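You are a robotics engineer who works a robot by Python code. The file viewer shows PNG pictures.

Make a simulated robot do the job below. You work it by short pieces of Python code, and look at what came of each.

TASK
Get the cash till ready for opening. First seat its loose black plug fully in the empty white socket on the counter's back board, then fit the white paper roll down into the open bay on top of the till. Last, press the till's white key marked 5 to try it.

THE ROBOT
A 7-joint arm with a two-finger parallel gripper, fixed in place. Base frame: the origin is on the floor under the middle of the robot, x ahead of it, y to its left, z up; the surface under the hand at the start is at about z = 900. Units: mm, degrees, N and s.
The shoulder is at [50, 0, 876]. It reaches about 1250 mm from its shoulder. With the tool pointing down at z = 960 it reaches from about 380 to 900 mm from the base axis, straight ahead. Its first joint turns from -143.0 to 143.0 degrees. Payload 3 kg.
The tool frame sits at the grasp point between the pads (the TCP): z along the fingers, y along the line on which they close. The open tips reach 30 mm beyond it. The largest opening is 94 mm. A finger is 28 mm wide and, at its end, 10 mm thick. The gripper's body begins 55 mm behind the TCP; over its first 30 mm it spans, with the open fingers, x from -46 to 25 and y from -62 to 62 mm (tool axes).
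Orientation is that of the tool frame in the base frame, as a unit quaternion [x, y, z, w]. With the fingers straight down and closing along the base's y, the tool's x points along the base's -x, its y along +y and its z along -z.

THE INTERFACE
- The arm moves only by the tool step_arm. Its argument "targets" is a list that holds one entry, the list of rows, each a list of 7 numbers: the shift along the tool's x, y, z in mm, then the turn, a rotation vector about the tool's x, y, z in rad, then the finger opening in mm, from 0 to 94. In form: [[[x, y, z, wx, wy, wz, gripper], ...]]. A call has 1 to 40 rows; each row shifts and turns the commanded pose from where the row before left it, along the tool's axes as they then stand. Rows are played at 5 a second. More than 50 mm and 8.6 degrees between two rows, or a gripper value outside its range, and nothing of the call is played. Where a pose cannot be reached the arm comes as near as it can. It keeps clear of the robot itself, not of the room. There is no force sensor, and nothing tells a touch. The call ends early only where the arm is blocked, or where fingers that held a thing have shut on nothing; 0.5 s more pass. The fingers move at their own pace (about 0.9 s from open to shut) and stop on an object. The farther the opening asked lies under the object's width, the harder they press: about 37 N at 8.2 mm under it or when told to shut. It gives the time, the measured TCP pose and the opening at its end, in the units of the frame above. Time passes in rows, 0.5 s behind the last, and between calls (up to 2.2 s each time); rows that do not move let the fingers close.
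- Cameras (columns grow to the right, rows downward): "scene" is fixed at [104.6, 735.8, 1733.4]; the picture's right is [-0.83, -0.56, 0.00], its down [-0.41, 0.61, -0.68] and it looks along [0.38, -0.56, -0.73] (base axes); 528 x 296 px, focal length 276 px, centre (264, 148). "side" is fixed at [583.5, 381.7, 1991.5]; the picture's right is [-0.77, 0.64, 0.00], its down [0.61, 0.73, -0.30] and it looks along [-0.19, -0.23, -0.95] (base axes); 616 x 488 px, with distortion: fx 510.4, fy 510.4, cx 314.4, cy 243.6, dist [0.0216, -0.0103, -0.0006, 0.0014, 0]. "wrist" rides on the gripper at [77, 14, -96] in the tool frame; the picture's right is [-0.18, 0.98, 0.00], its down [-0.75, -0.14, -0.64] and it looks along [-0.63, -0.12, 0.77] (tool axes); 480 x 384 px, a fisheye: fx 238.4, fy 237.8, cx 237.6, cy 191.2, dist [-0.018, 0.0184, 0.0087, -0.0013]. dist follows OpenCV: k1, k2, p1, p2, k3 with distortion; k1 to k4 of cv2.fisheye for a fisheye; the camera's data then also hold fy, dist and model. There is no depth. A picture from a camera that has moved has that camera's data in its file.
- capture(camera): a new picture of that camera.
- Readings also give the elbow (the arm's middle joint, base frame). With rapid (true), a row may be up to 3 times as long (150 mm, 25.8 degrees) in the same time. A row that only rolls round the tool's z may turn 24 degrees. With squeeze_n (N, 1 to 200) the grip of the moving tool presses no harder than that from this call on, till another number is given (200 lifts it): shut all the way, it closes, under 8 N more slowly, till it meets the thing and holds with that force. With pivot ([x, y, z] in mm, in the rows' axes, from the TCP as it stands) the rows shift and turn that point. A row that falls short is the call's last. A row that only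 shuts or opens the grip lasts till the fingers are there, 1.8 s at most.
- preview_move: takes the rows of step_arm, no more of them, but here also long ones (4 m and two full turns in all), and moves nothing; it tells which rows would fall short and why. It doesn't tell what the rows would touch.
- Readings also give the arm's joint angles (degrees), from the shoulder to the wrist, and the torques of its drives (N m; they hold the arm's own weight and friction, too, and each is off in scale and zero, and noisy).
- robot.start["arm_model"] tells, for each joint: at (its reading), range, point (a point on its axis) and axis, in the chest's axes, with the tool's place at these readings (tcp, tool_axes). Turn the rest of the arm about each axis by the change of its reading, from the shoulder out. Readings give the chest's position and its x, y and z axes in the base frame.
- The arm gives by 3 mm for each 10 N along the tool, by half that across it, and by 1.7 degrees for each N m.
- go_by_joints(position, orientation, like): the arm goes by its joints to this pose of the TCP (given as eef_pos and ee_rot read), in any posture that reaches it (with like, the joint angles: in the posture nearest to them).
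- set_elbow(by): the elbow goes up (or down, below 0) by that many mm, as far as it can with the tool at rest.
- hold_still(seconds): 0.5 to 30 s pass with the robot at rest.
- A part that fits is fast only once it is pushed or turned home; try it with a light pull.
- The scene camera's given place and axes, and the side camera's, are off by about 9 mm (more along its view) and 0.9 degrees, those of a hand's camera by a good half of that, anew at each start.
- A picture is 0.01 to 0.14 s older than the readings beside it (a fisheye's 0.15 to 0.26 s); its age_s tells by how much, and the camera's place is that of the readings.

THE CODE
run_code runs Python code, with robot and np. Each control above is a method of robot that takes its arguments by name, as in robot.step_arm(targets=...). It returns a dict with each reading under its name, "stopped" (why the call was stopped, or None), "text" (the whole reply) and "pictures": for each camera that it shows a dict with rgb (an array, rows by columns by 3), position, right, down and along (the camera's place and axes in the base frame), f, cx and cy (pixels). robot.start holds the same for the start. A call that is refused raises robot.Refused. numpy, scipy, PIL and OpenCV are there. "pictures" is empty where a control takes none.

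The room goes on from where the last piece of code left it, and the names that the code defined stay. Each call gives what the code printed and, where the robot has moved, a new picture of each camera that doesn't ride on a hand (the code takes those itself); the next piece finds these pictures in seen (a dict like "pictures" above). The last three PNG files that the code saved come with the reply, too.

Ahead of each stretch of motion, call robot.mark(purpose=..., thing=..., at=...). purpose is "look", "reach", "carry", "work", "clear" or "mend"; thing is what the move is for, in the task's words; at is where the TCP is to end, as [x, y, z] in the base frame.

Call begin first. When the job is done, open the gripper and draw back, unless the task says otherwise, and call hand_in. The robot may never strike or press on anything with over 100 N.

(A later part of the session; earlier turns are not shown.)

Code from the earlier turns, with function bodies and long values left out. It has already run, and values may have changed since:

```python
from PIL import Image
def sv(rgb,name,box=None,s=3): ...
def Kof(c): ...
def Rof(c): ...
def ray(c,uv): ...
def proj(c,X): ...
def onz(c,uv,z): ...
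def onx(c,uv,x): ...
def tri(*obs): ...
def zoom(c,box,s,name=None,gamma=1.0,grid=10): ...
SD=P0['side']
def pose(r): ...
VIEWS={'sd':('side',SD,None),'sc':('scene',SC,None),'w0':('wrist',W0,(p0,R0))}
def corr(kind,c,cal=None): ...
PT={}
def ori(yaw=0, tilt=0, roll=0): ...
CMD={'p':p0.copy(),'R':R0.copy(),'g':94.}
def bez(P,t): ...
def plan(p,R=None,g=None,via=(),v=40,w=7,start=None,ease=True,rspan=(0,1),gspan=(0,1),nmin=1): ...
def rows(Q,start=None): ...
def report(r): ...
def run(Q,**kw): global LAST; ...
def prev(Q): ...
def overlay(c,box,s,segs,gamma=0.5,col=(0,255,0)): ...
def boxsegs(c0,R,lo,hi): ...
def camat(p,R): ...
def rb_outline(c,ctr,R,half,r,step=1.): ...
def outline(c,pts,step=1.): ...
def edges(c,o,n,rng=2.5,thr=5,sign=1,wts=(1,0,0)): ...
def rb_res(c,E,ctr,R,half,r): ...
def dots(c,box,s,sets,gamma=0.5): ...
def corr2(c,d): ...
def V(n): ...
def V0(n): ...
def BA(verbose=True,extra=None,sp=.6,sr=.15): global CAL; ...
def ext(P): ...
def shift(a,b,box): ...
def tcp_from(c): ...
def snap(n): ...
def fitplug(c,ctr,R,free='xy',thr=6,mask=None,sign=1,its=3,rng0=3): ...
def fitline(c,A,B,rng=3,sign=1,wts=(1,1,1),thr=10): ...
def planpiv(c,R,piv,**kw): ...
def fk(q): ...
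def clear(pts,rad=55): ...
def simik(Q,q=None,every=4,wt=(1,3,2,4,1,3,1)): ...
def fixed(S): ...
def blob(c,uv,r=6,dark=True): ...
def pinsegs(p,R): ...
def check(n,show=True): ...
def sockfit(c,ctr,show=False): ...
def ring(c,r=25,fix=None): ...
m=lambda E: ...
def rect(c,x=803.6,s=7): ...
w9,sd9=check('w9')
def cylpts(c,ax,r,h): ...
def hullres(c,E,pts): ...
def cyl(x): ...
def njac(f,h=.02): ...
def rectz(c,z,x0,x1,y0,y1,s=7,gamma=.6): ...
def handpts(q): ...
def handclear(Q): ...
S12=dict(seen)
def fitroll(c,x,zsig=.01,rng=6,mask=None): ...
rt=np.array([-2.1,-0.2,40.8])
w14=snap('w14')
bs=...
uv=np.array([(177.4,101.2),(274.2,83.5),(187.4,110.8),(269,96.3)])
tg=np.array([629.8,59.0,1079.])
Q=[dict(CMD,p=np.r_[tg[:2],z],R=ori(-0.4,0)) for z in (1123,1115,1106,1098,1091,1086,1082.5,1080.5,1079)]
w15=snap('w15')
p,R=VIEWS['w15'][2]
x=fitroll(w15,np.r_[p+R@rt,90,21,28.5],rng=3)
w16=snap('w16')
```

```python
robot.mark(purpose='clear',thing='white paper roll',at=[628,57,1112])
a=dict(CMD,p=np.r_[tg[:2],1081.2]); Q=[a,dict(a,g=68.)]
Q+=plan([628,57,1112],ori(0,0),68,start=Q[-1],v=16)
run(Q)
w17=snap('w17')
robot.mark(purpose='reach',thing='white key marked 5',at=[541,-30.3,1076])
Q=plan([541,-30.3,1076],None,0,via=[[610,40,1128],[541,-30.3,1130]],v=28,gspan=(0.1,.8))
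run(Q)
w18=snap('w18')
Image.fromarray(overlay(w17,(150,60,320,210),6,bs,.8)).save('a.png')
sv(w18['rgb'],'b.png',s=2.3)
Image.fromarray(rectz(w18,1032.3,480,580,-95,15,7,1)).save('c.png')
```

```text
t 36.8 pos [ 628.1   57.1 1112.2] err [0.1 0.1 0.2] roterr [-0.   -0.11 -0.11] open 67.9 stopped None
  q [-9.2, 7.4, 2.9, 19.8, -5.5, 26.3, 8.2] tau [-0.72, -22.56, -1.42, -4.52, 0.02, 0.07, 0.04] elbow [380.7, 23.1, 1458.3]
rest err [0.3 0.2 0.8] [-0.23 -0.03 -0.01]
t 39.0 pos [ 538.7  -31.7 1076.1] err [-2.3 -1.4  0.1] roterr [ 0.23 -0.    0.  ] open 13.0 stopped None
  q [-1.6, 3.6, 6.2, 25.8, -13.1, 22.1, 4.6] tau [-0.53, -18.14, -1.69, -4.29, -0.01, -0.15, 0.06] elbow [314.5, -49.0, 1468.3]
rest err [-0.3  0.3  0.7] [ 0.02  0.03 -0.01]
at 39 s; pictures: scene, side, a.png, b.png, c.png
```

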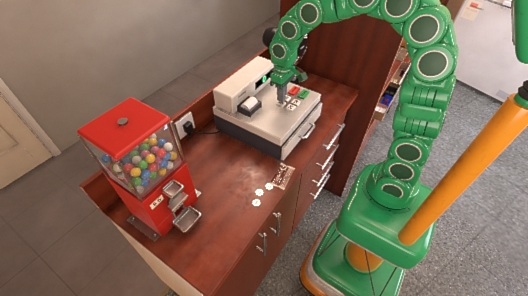

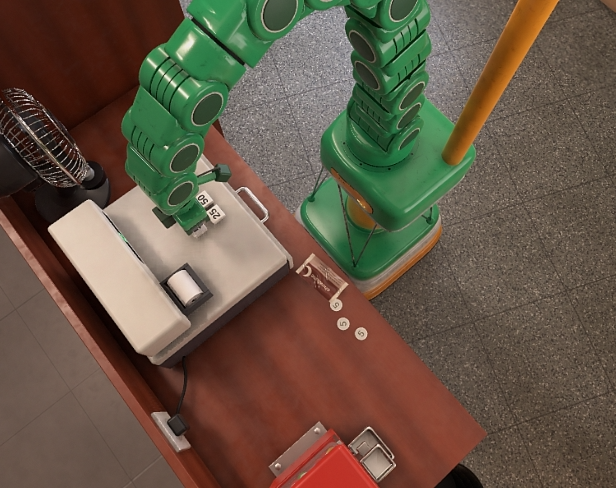

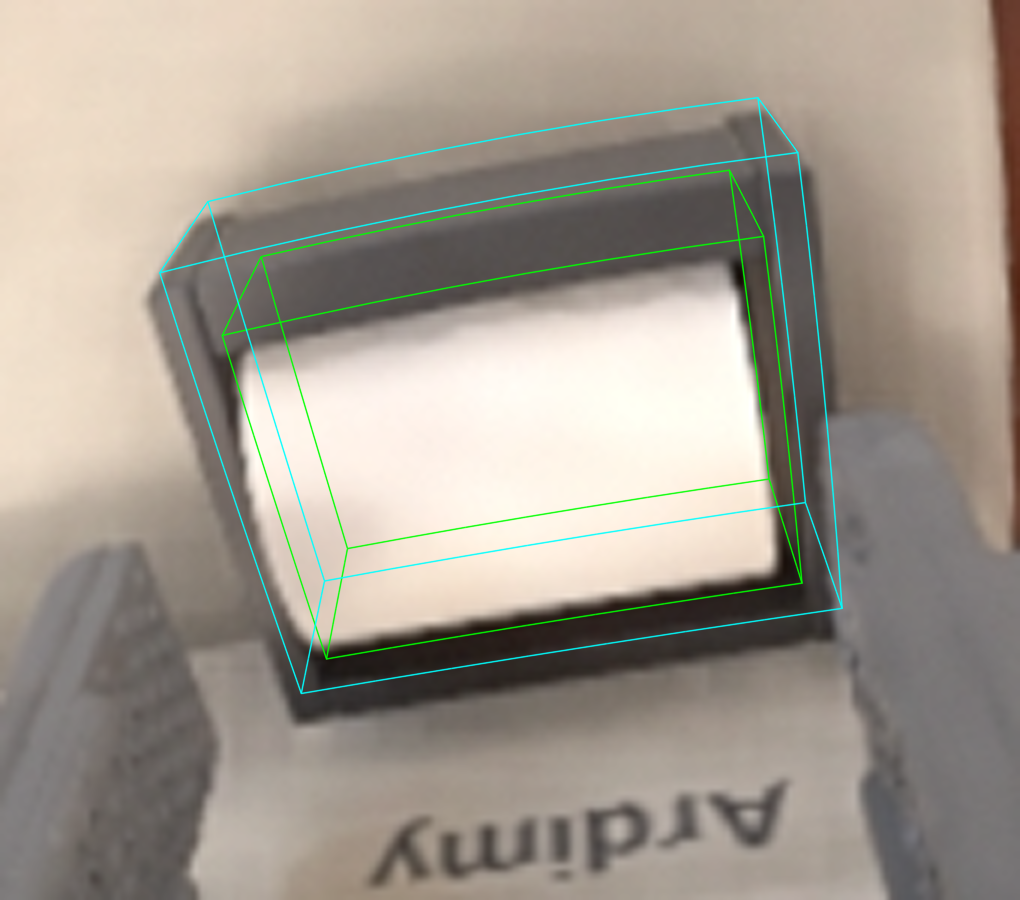

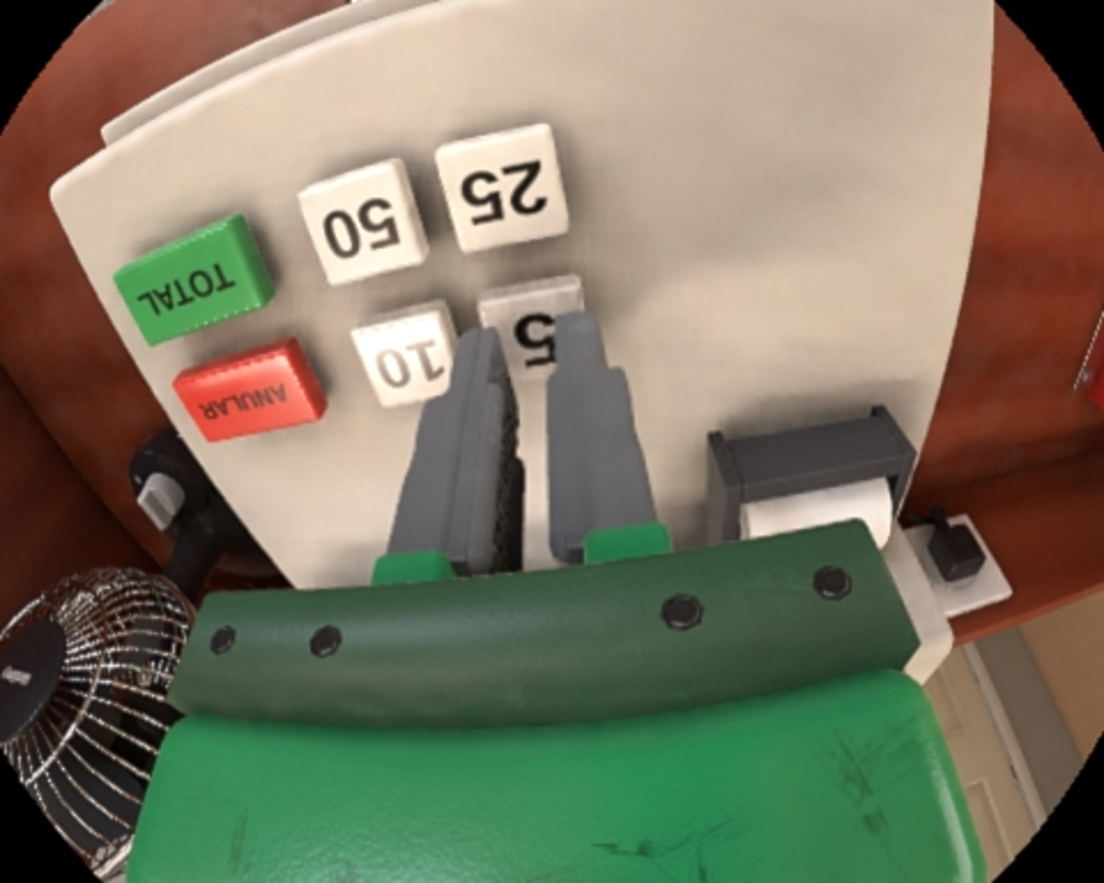

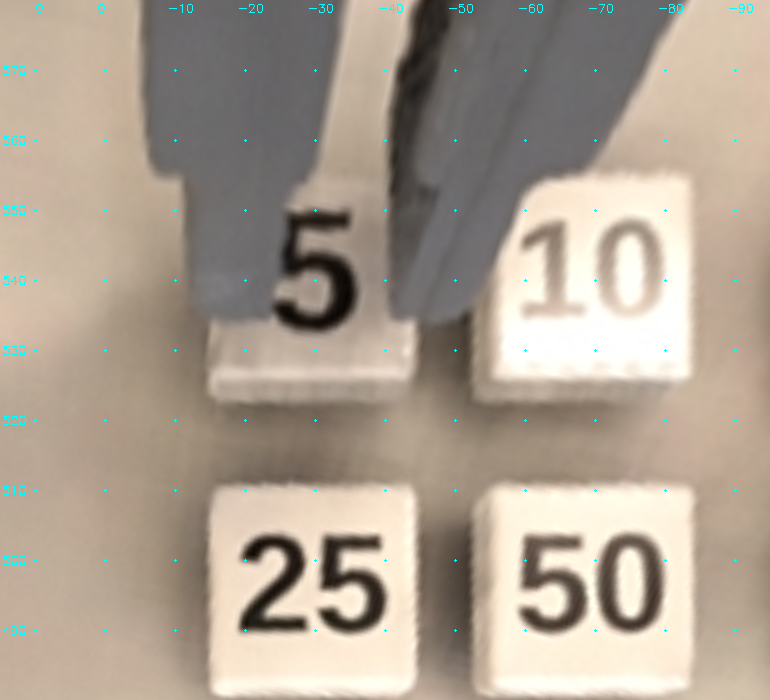

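```python
S18=dict(seen)
print('till shift px',shift(SD,S18['side'],(230,215,300,300)),'plug',shift(S12['side'],S18['side'],(160,410,192,440)))
w19=snap('w19')
sv(w19['rgb'],'a.png',s=2)
Image.fromarray(rectz(w19,1032.3,480,580,-95,15,7,1)).save('b.png')
s,c=fixed(S18); xr=np.array([632,59,1040.8,90,21,28.5])
Image.fromarray(np.hstack([dots(s,(150,255,220,325),10,[(outline(s,cyl(xr))[0],(0,255,0))],.8),dots(c,(225,68,275,118),14,[(outline(c,cyl(xr))[0],(0,255,0))],.8)])).save('c.png')
```

```text
till shift px [0.35526013 0.09729019] plug [-0.01051396 -0.01633367]
rest err [-0.4  0.5  0.6] [ 0.01  0.04 -0.  ]
at 39 s; pictures: a.png, b.png, c.png
```

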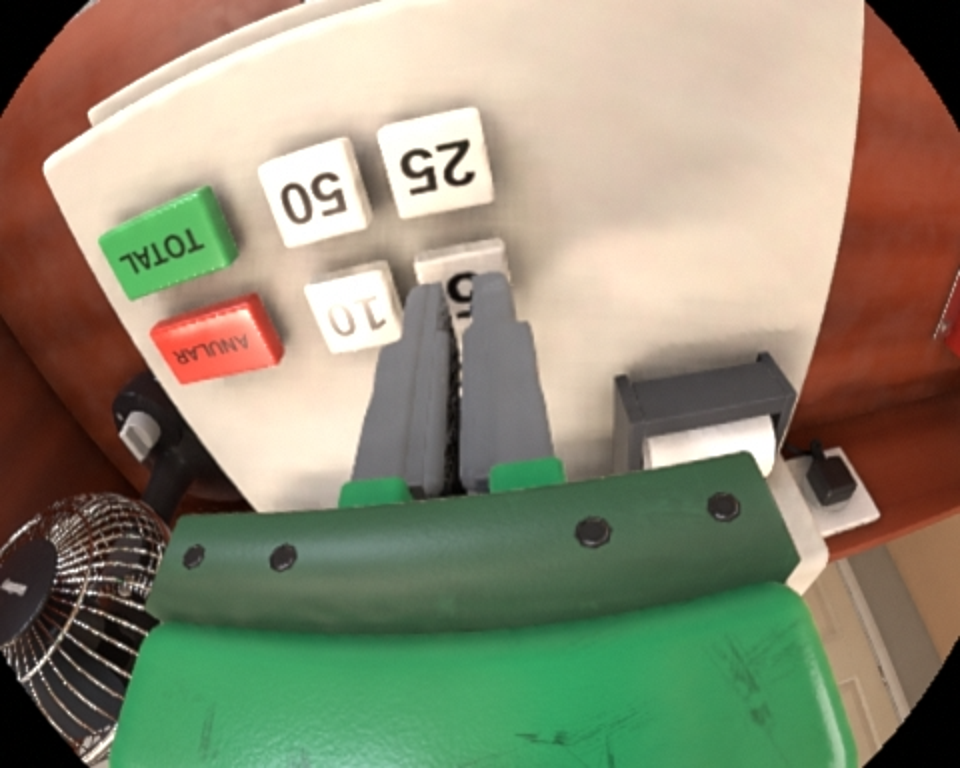

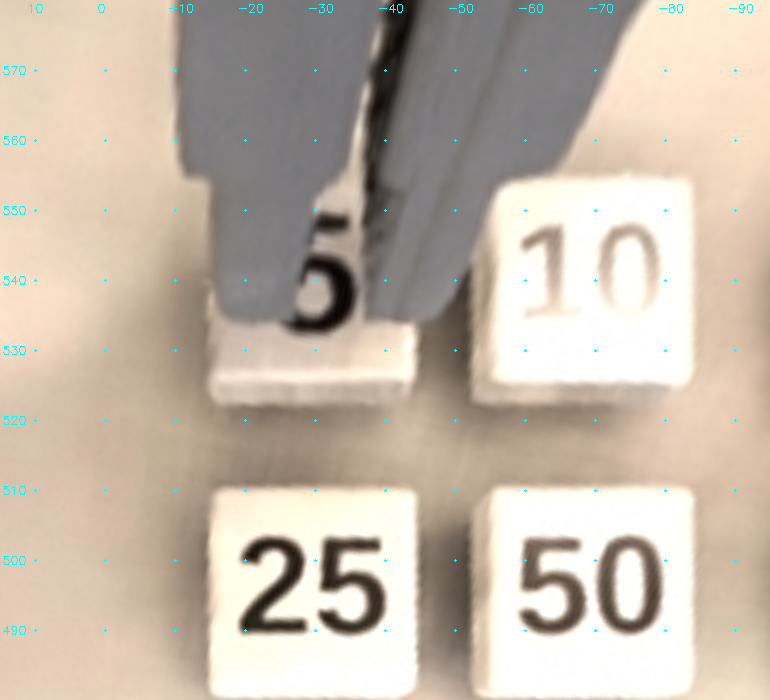

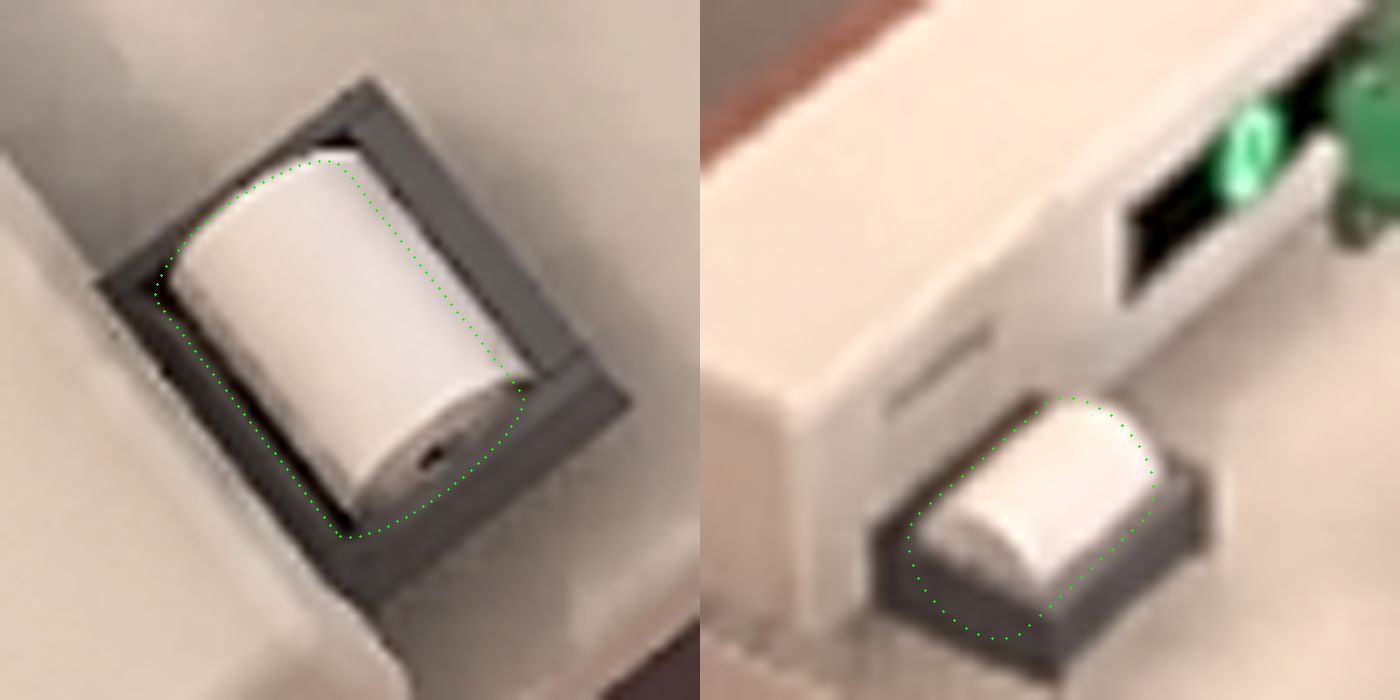

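```python
robot.mark(purpose='work',thing='white key marked 5',at=[540.5,-30,1056])
run([dict(CMD,p=np.array([540.5,-30,z])) for z in (1071,1065,1060.5,1057,1054.5)])
w20=snap('w20')
sv(w20['rgb'],'a.png',s=2)
zoom(robot.capture(camera='scene')['pictures']['scene'],(225,55,325,130),10,'b.png',.8)
```

```text
t 40.6 pos [ 539.4  -30.1 1058.3] err [-1.1 -0.1  3.8] roterr [ 0.23 -0.    0.  ] open 0.0 stopped None
  q [-1.2, 3.8, 6.1, 26.3, -13.1, 21.1, 4.7] tau [-0.18, 10.46, -0.45, 11.34, 0.06, 0.26, -0.02] elbow [320.2, -49.6, 1457.6]
rest err [ 0.4 -1.   6. ] [ 0.05 -0.01 -0.08]
at 41 s; pictures: scene, side, a.png, b.png
```

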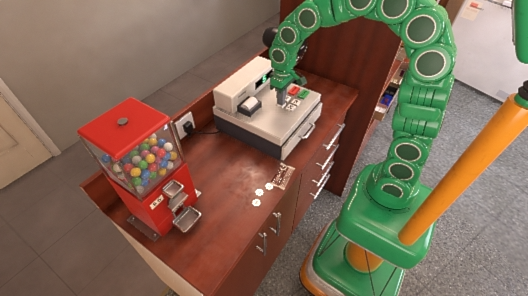

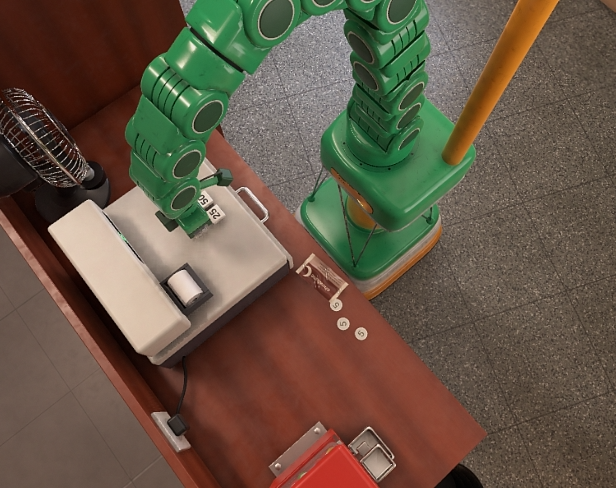

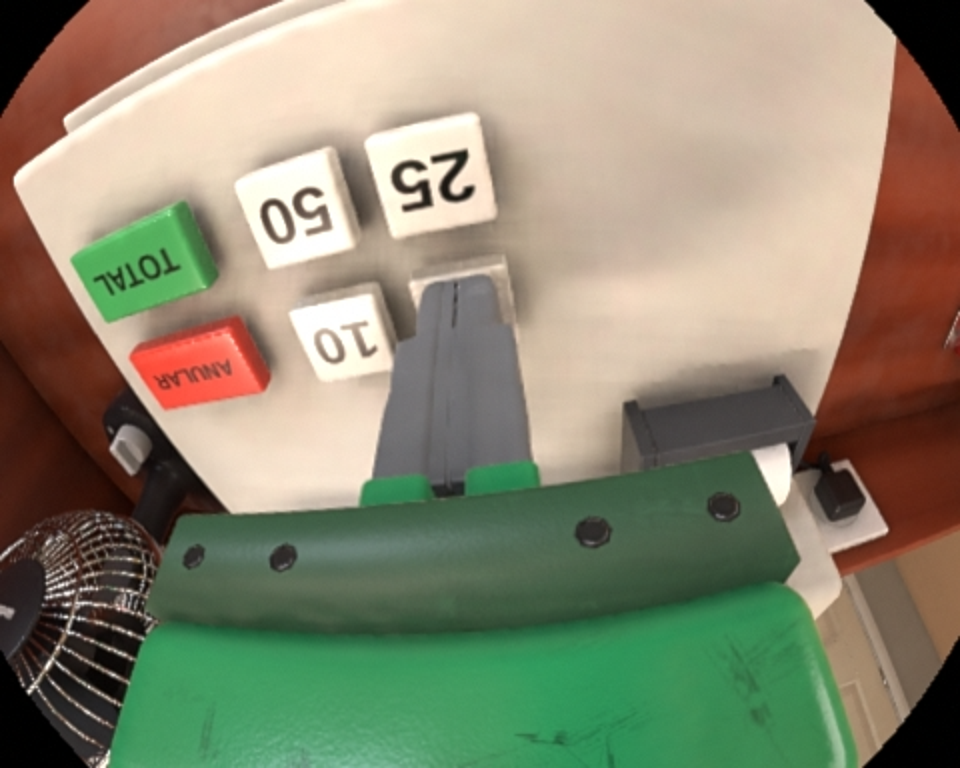

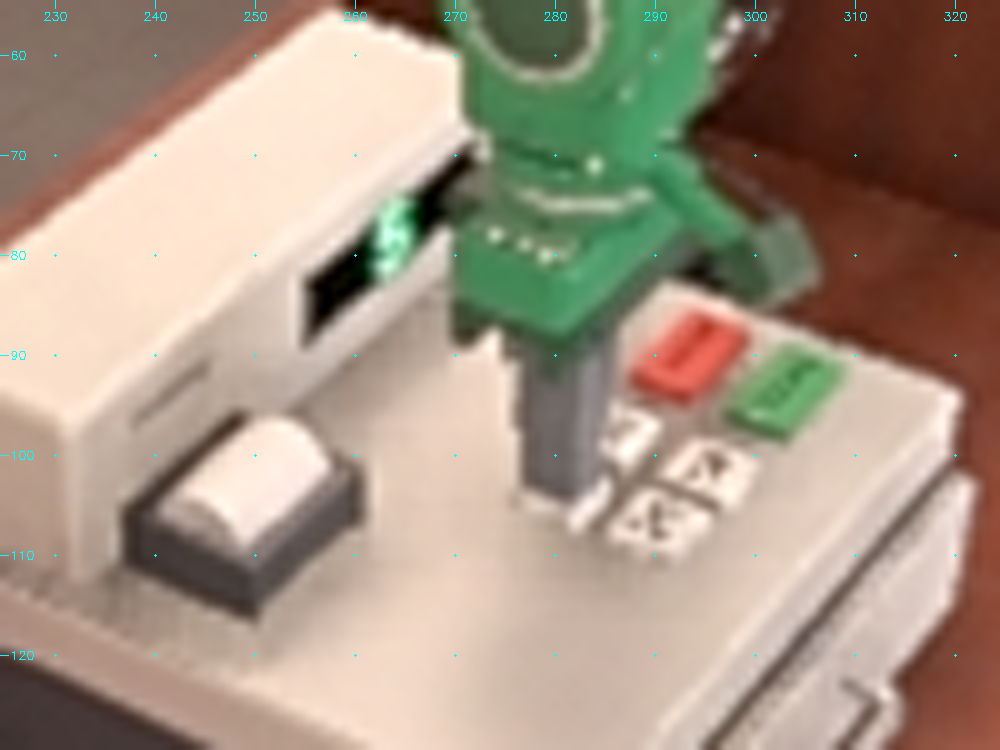

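```python
robot.mark(purpose='clear',thing='white key marked 5',at=[515,-30,1220])
Q=plan([515,-30,1220],None,94,via=[[540.5,-30,1160]],v=35,gspan=(.25,.9))
run(Q,squeeze_n=200)
```

```text
t 42.4 pos [ 515.9  -29.6 1221.9] err [0.9 0.4 1.9] roterr [-0.11 -0.11 -0.23] open 93.7 stopped None
  q [-4.1, 1.5, 5.6, 21.1, -11.3, 30.2, 3.2] tau [-0.96, -15.45, -2.68, -4.35, 0.03, -0.09, 0.0] elbow [250.3, -43.3, 1523.9]
at 42 s; pictures: scene, side
```

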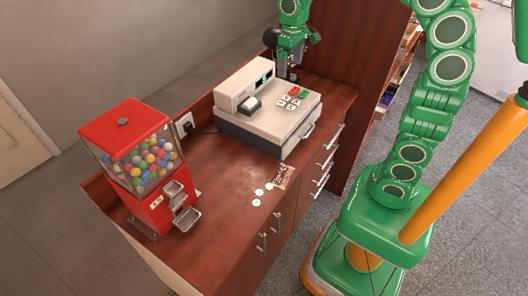

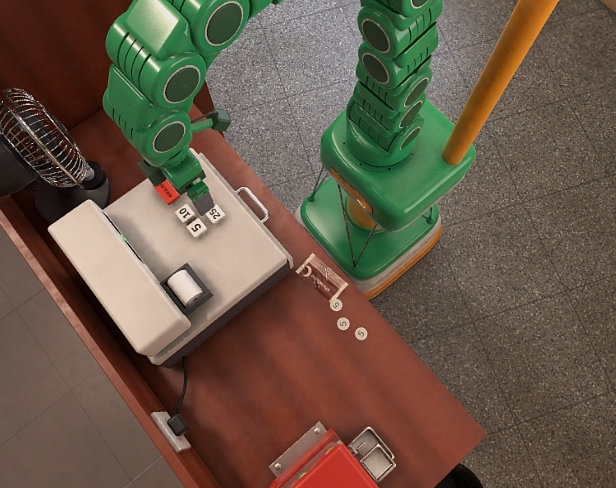

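```python
w21=snap('w21'); sv(w21['rgb'],'a.png',s=2.5)
s=robot.capture(camera='side')['pictures']['side']
print('plug vs pressed-home (px)',shift(sd9,s,(169,419,181,432)))
Image.fromarray(np.hstack([zoom(sd9,(145,400,205,460),11,None,.7),zoom(s,(145,400,205,460),11,None,.7)])).save('b.png')
Image.fromarray(np.hstack([SD['rgb'],s['rgb']])).save('c.png')
```

```text
rest err [-0.4  1.1  2.1] [-0.23 -0.17 -0.08]
plug vs pressed-home (px) [ 0.05028728 -0.0447888 ]
at 42 s; pictures: a.png, b.png, c.png
```

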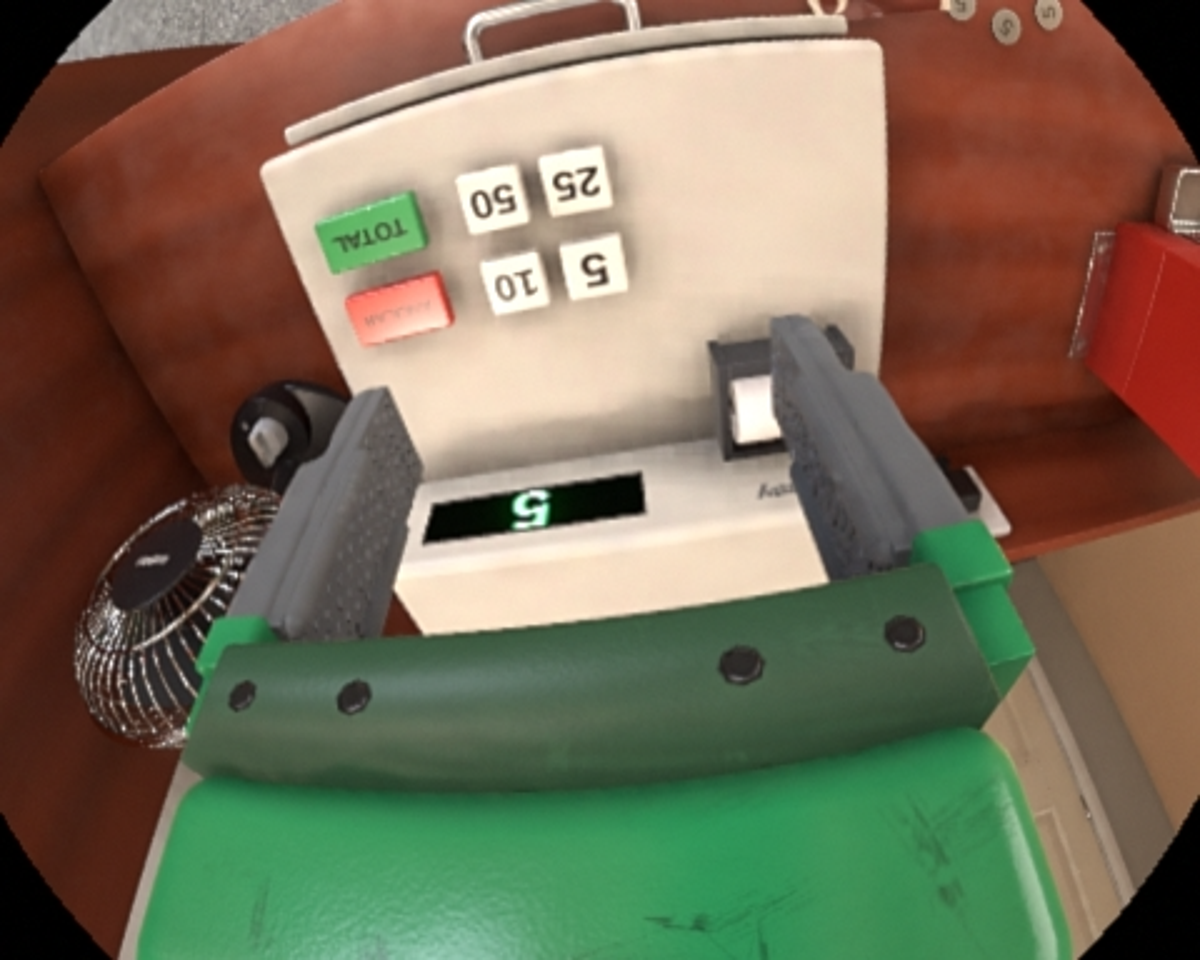

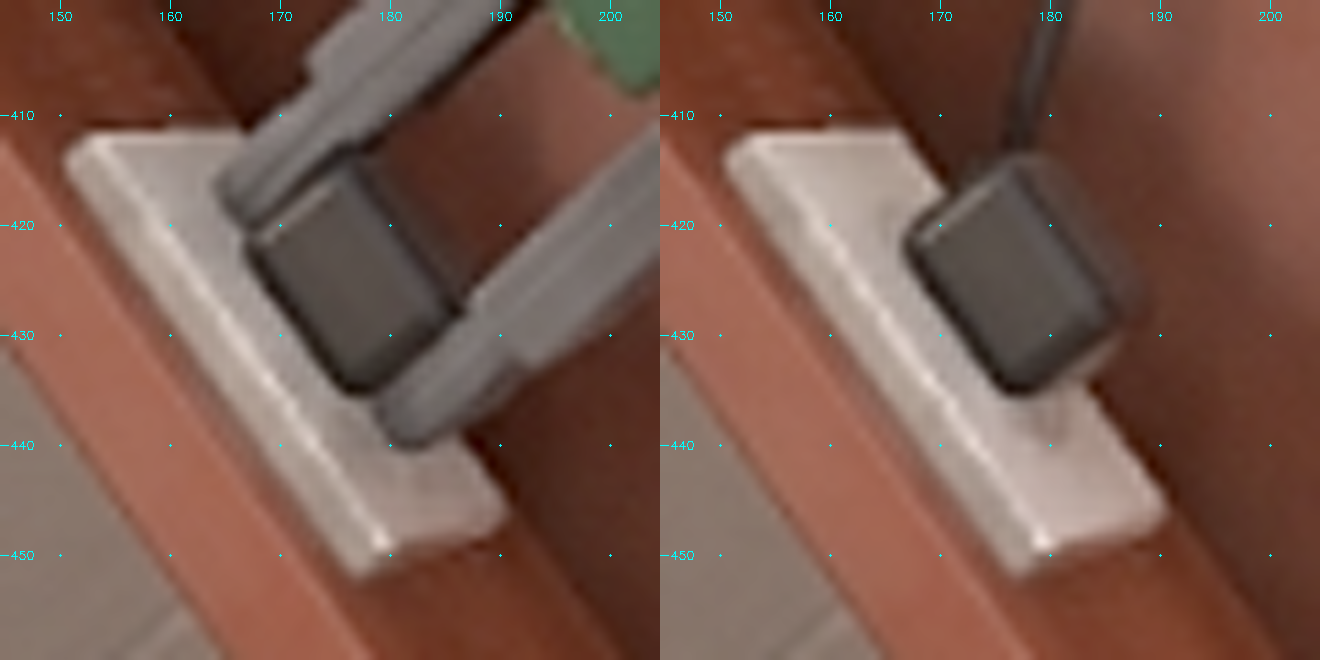

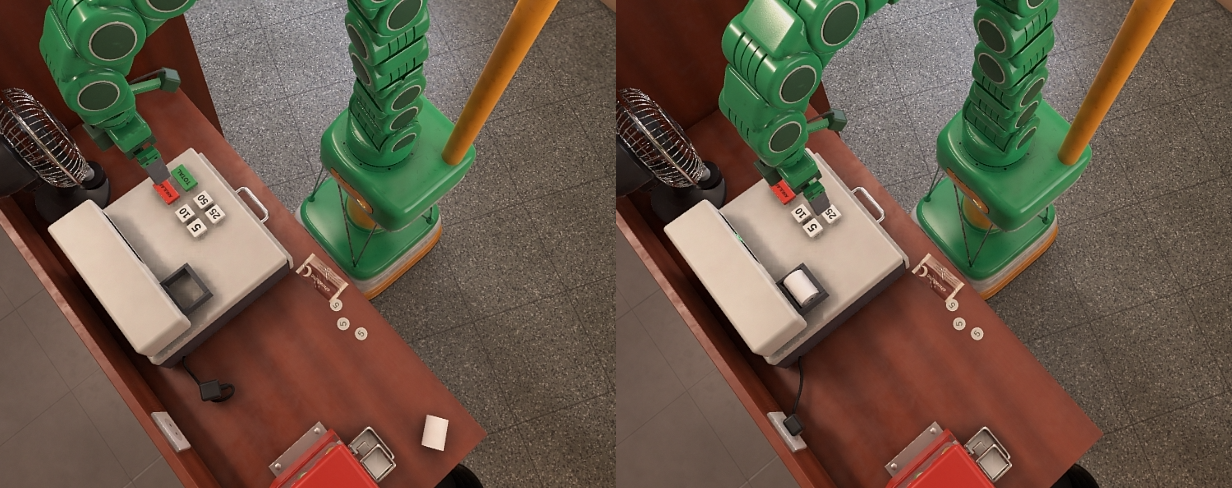

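Request:
hand_in()

```text
Handed in.
```

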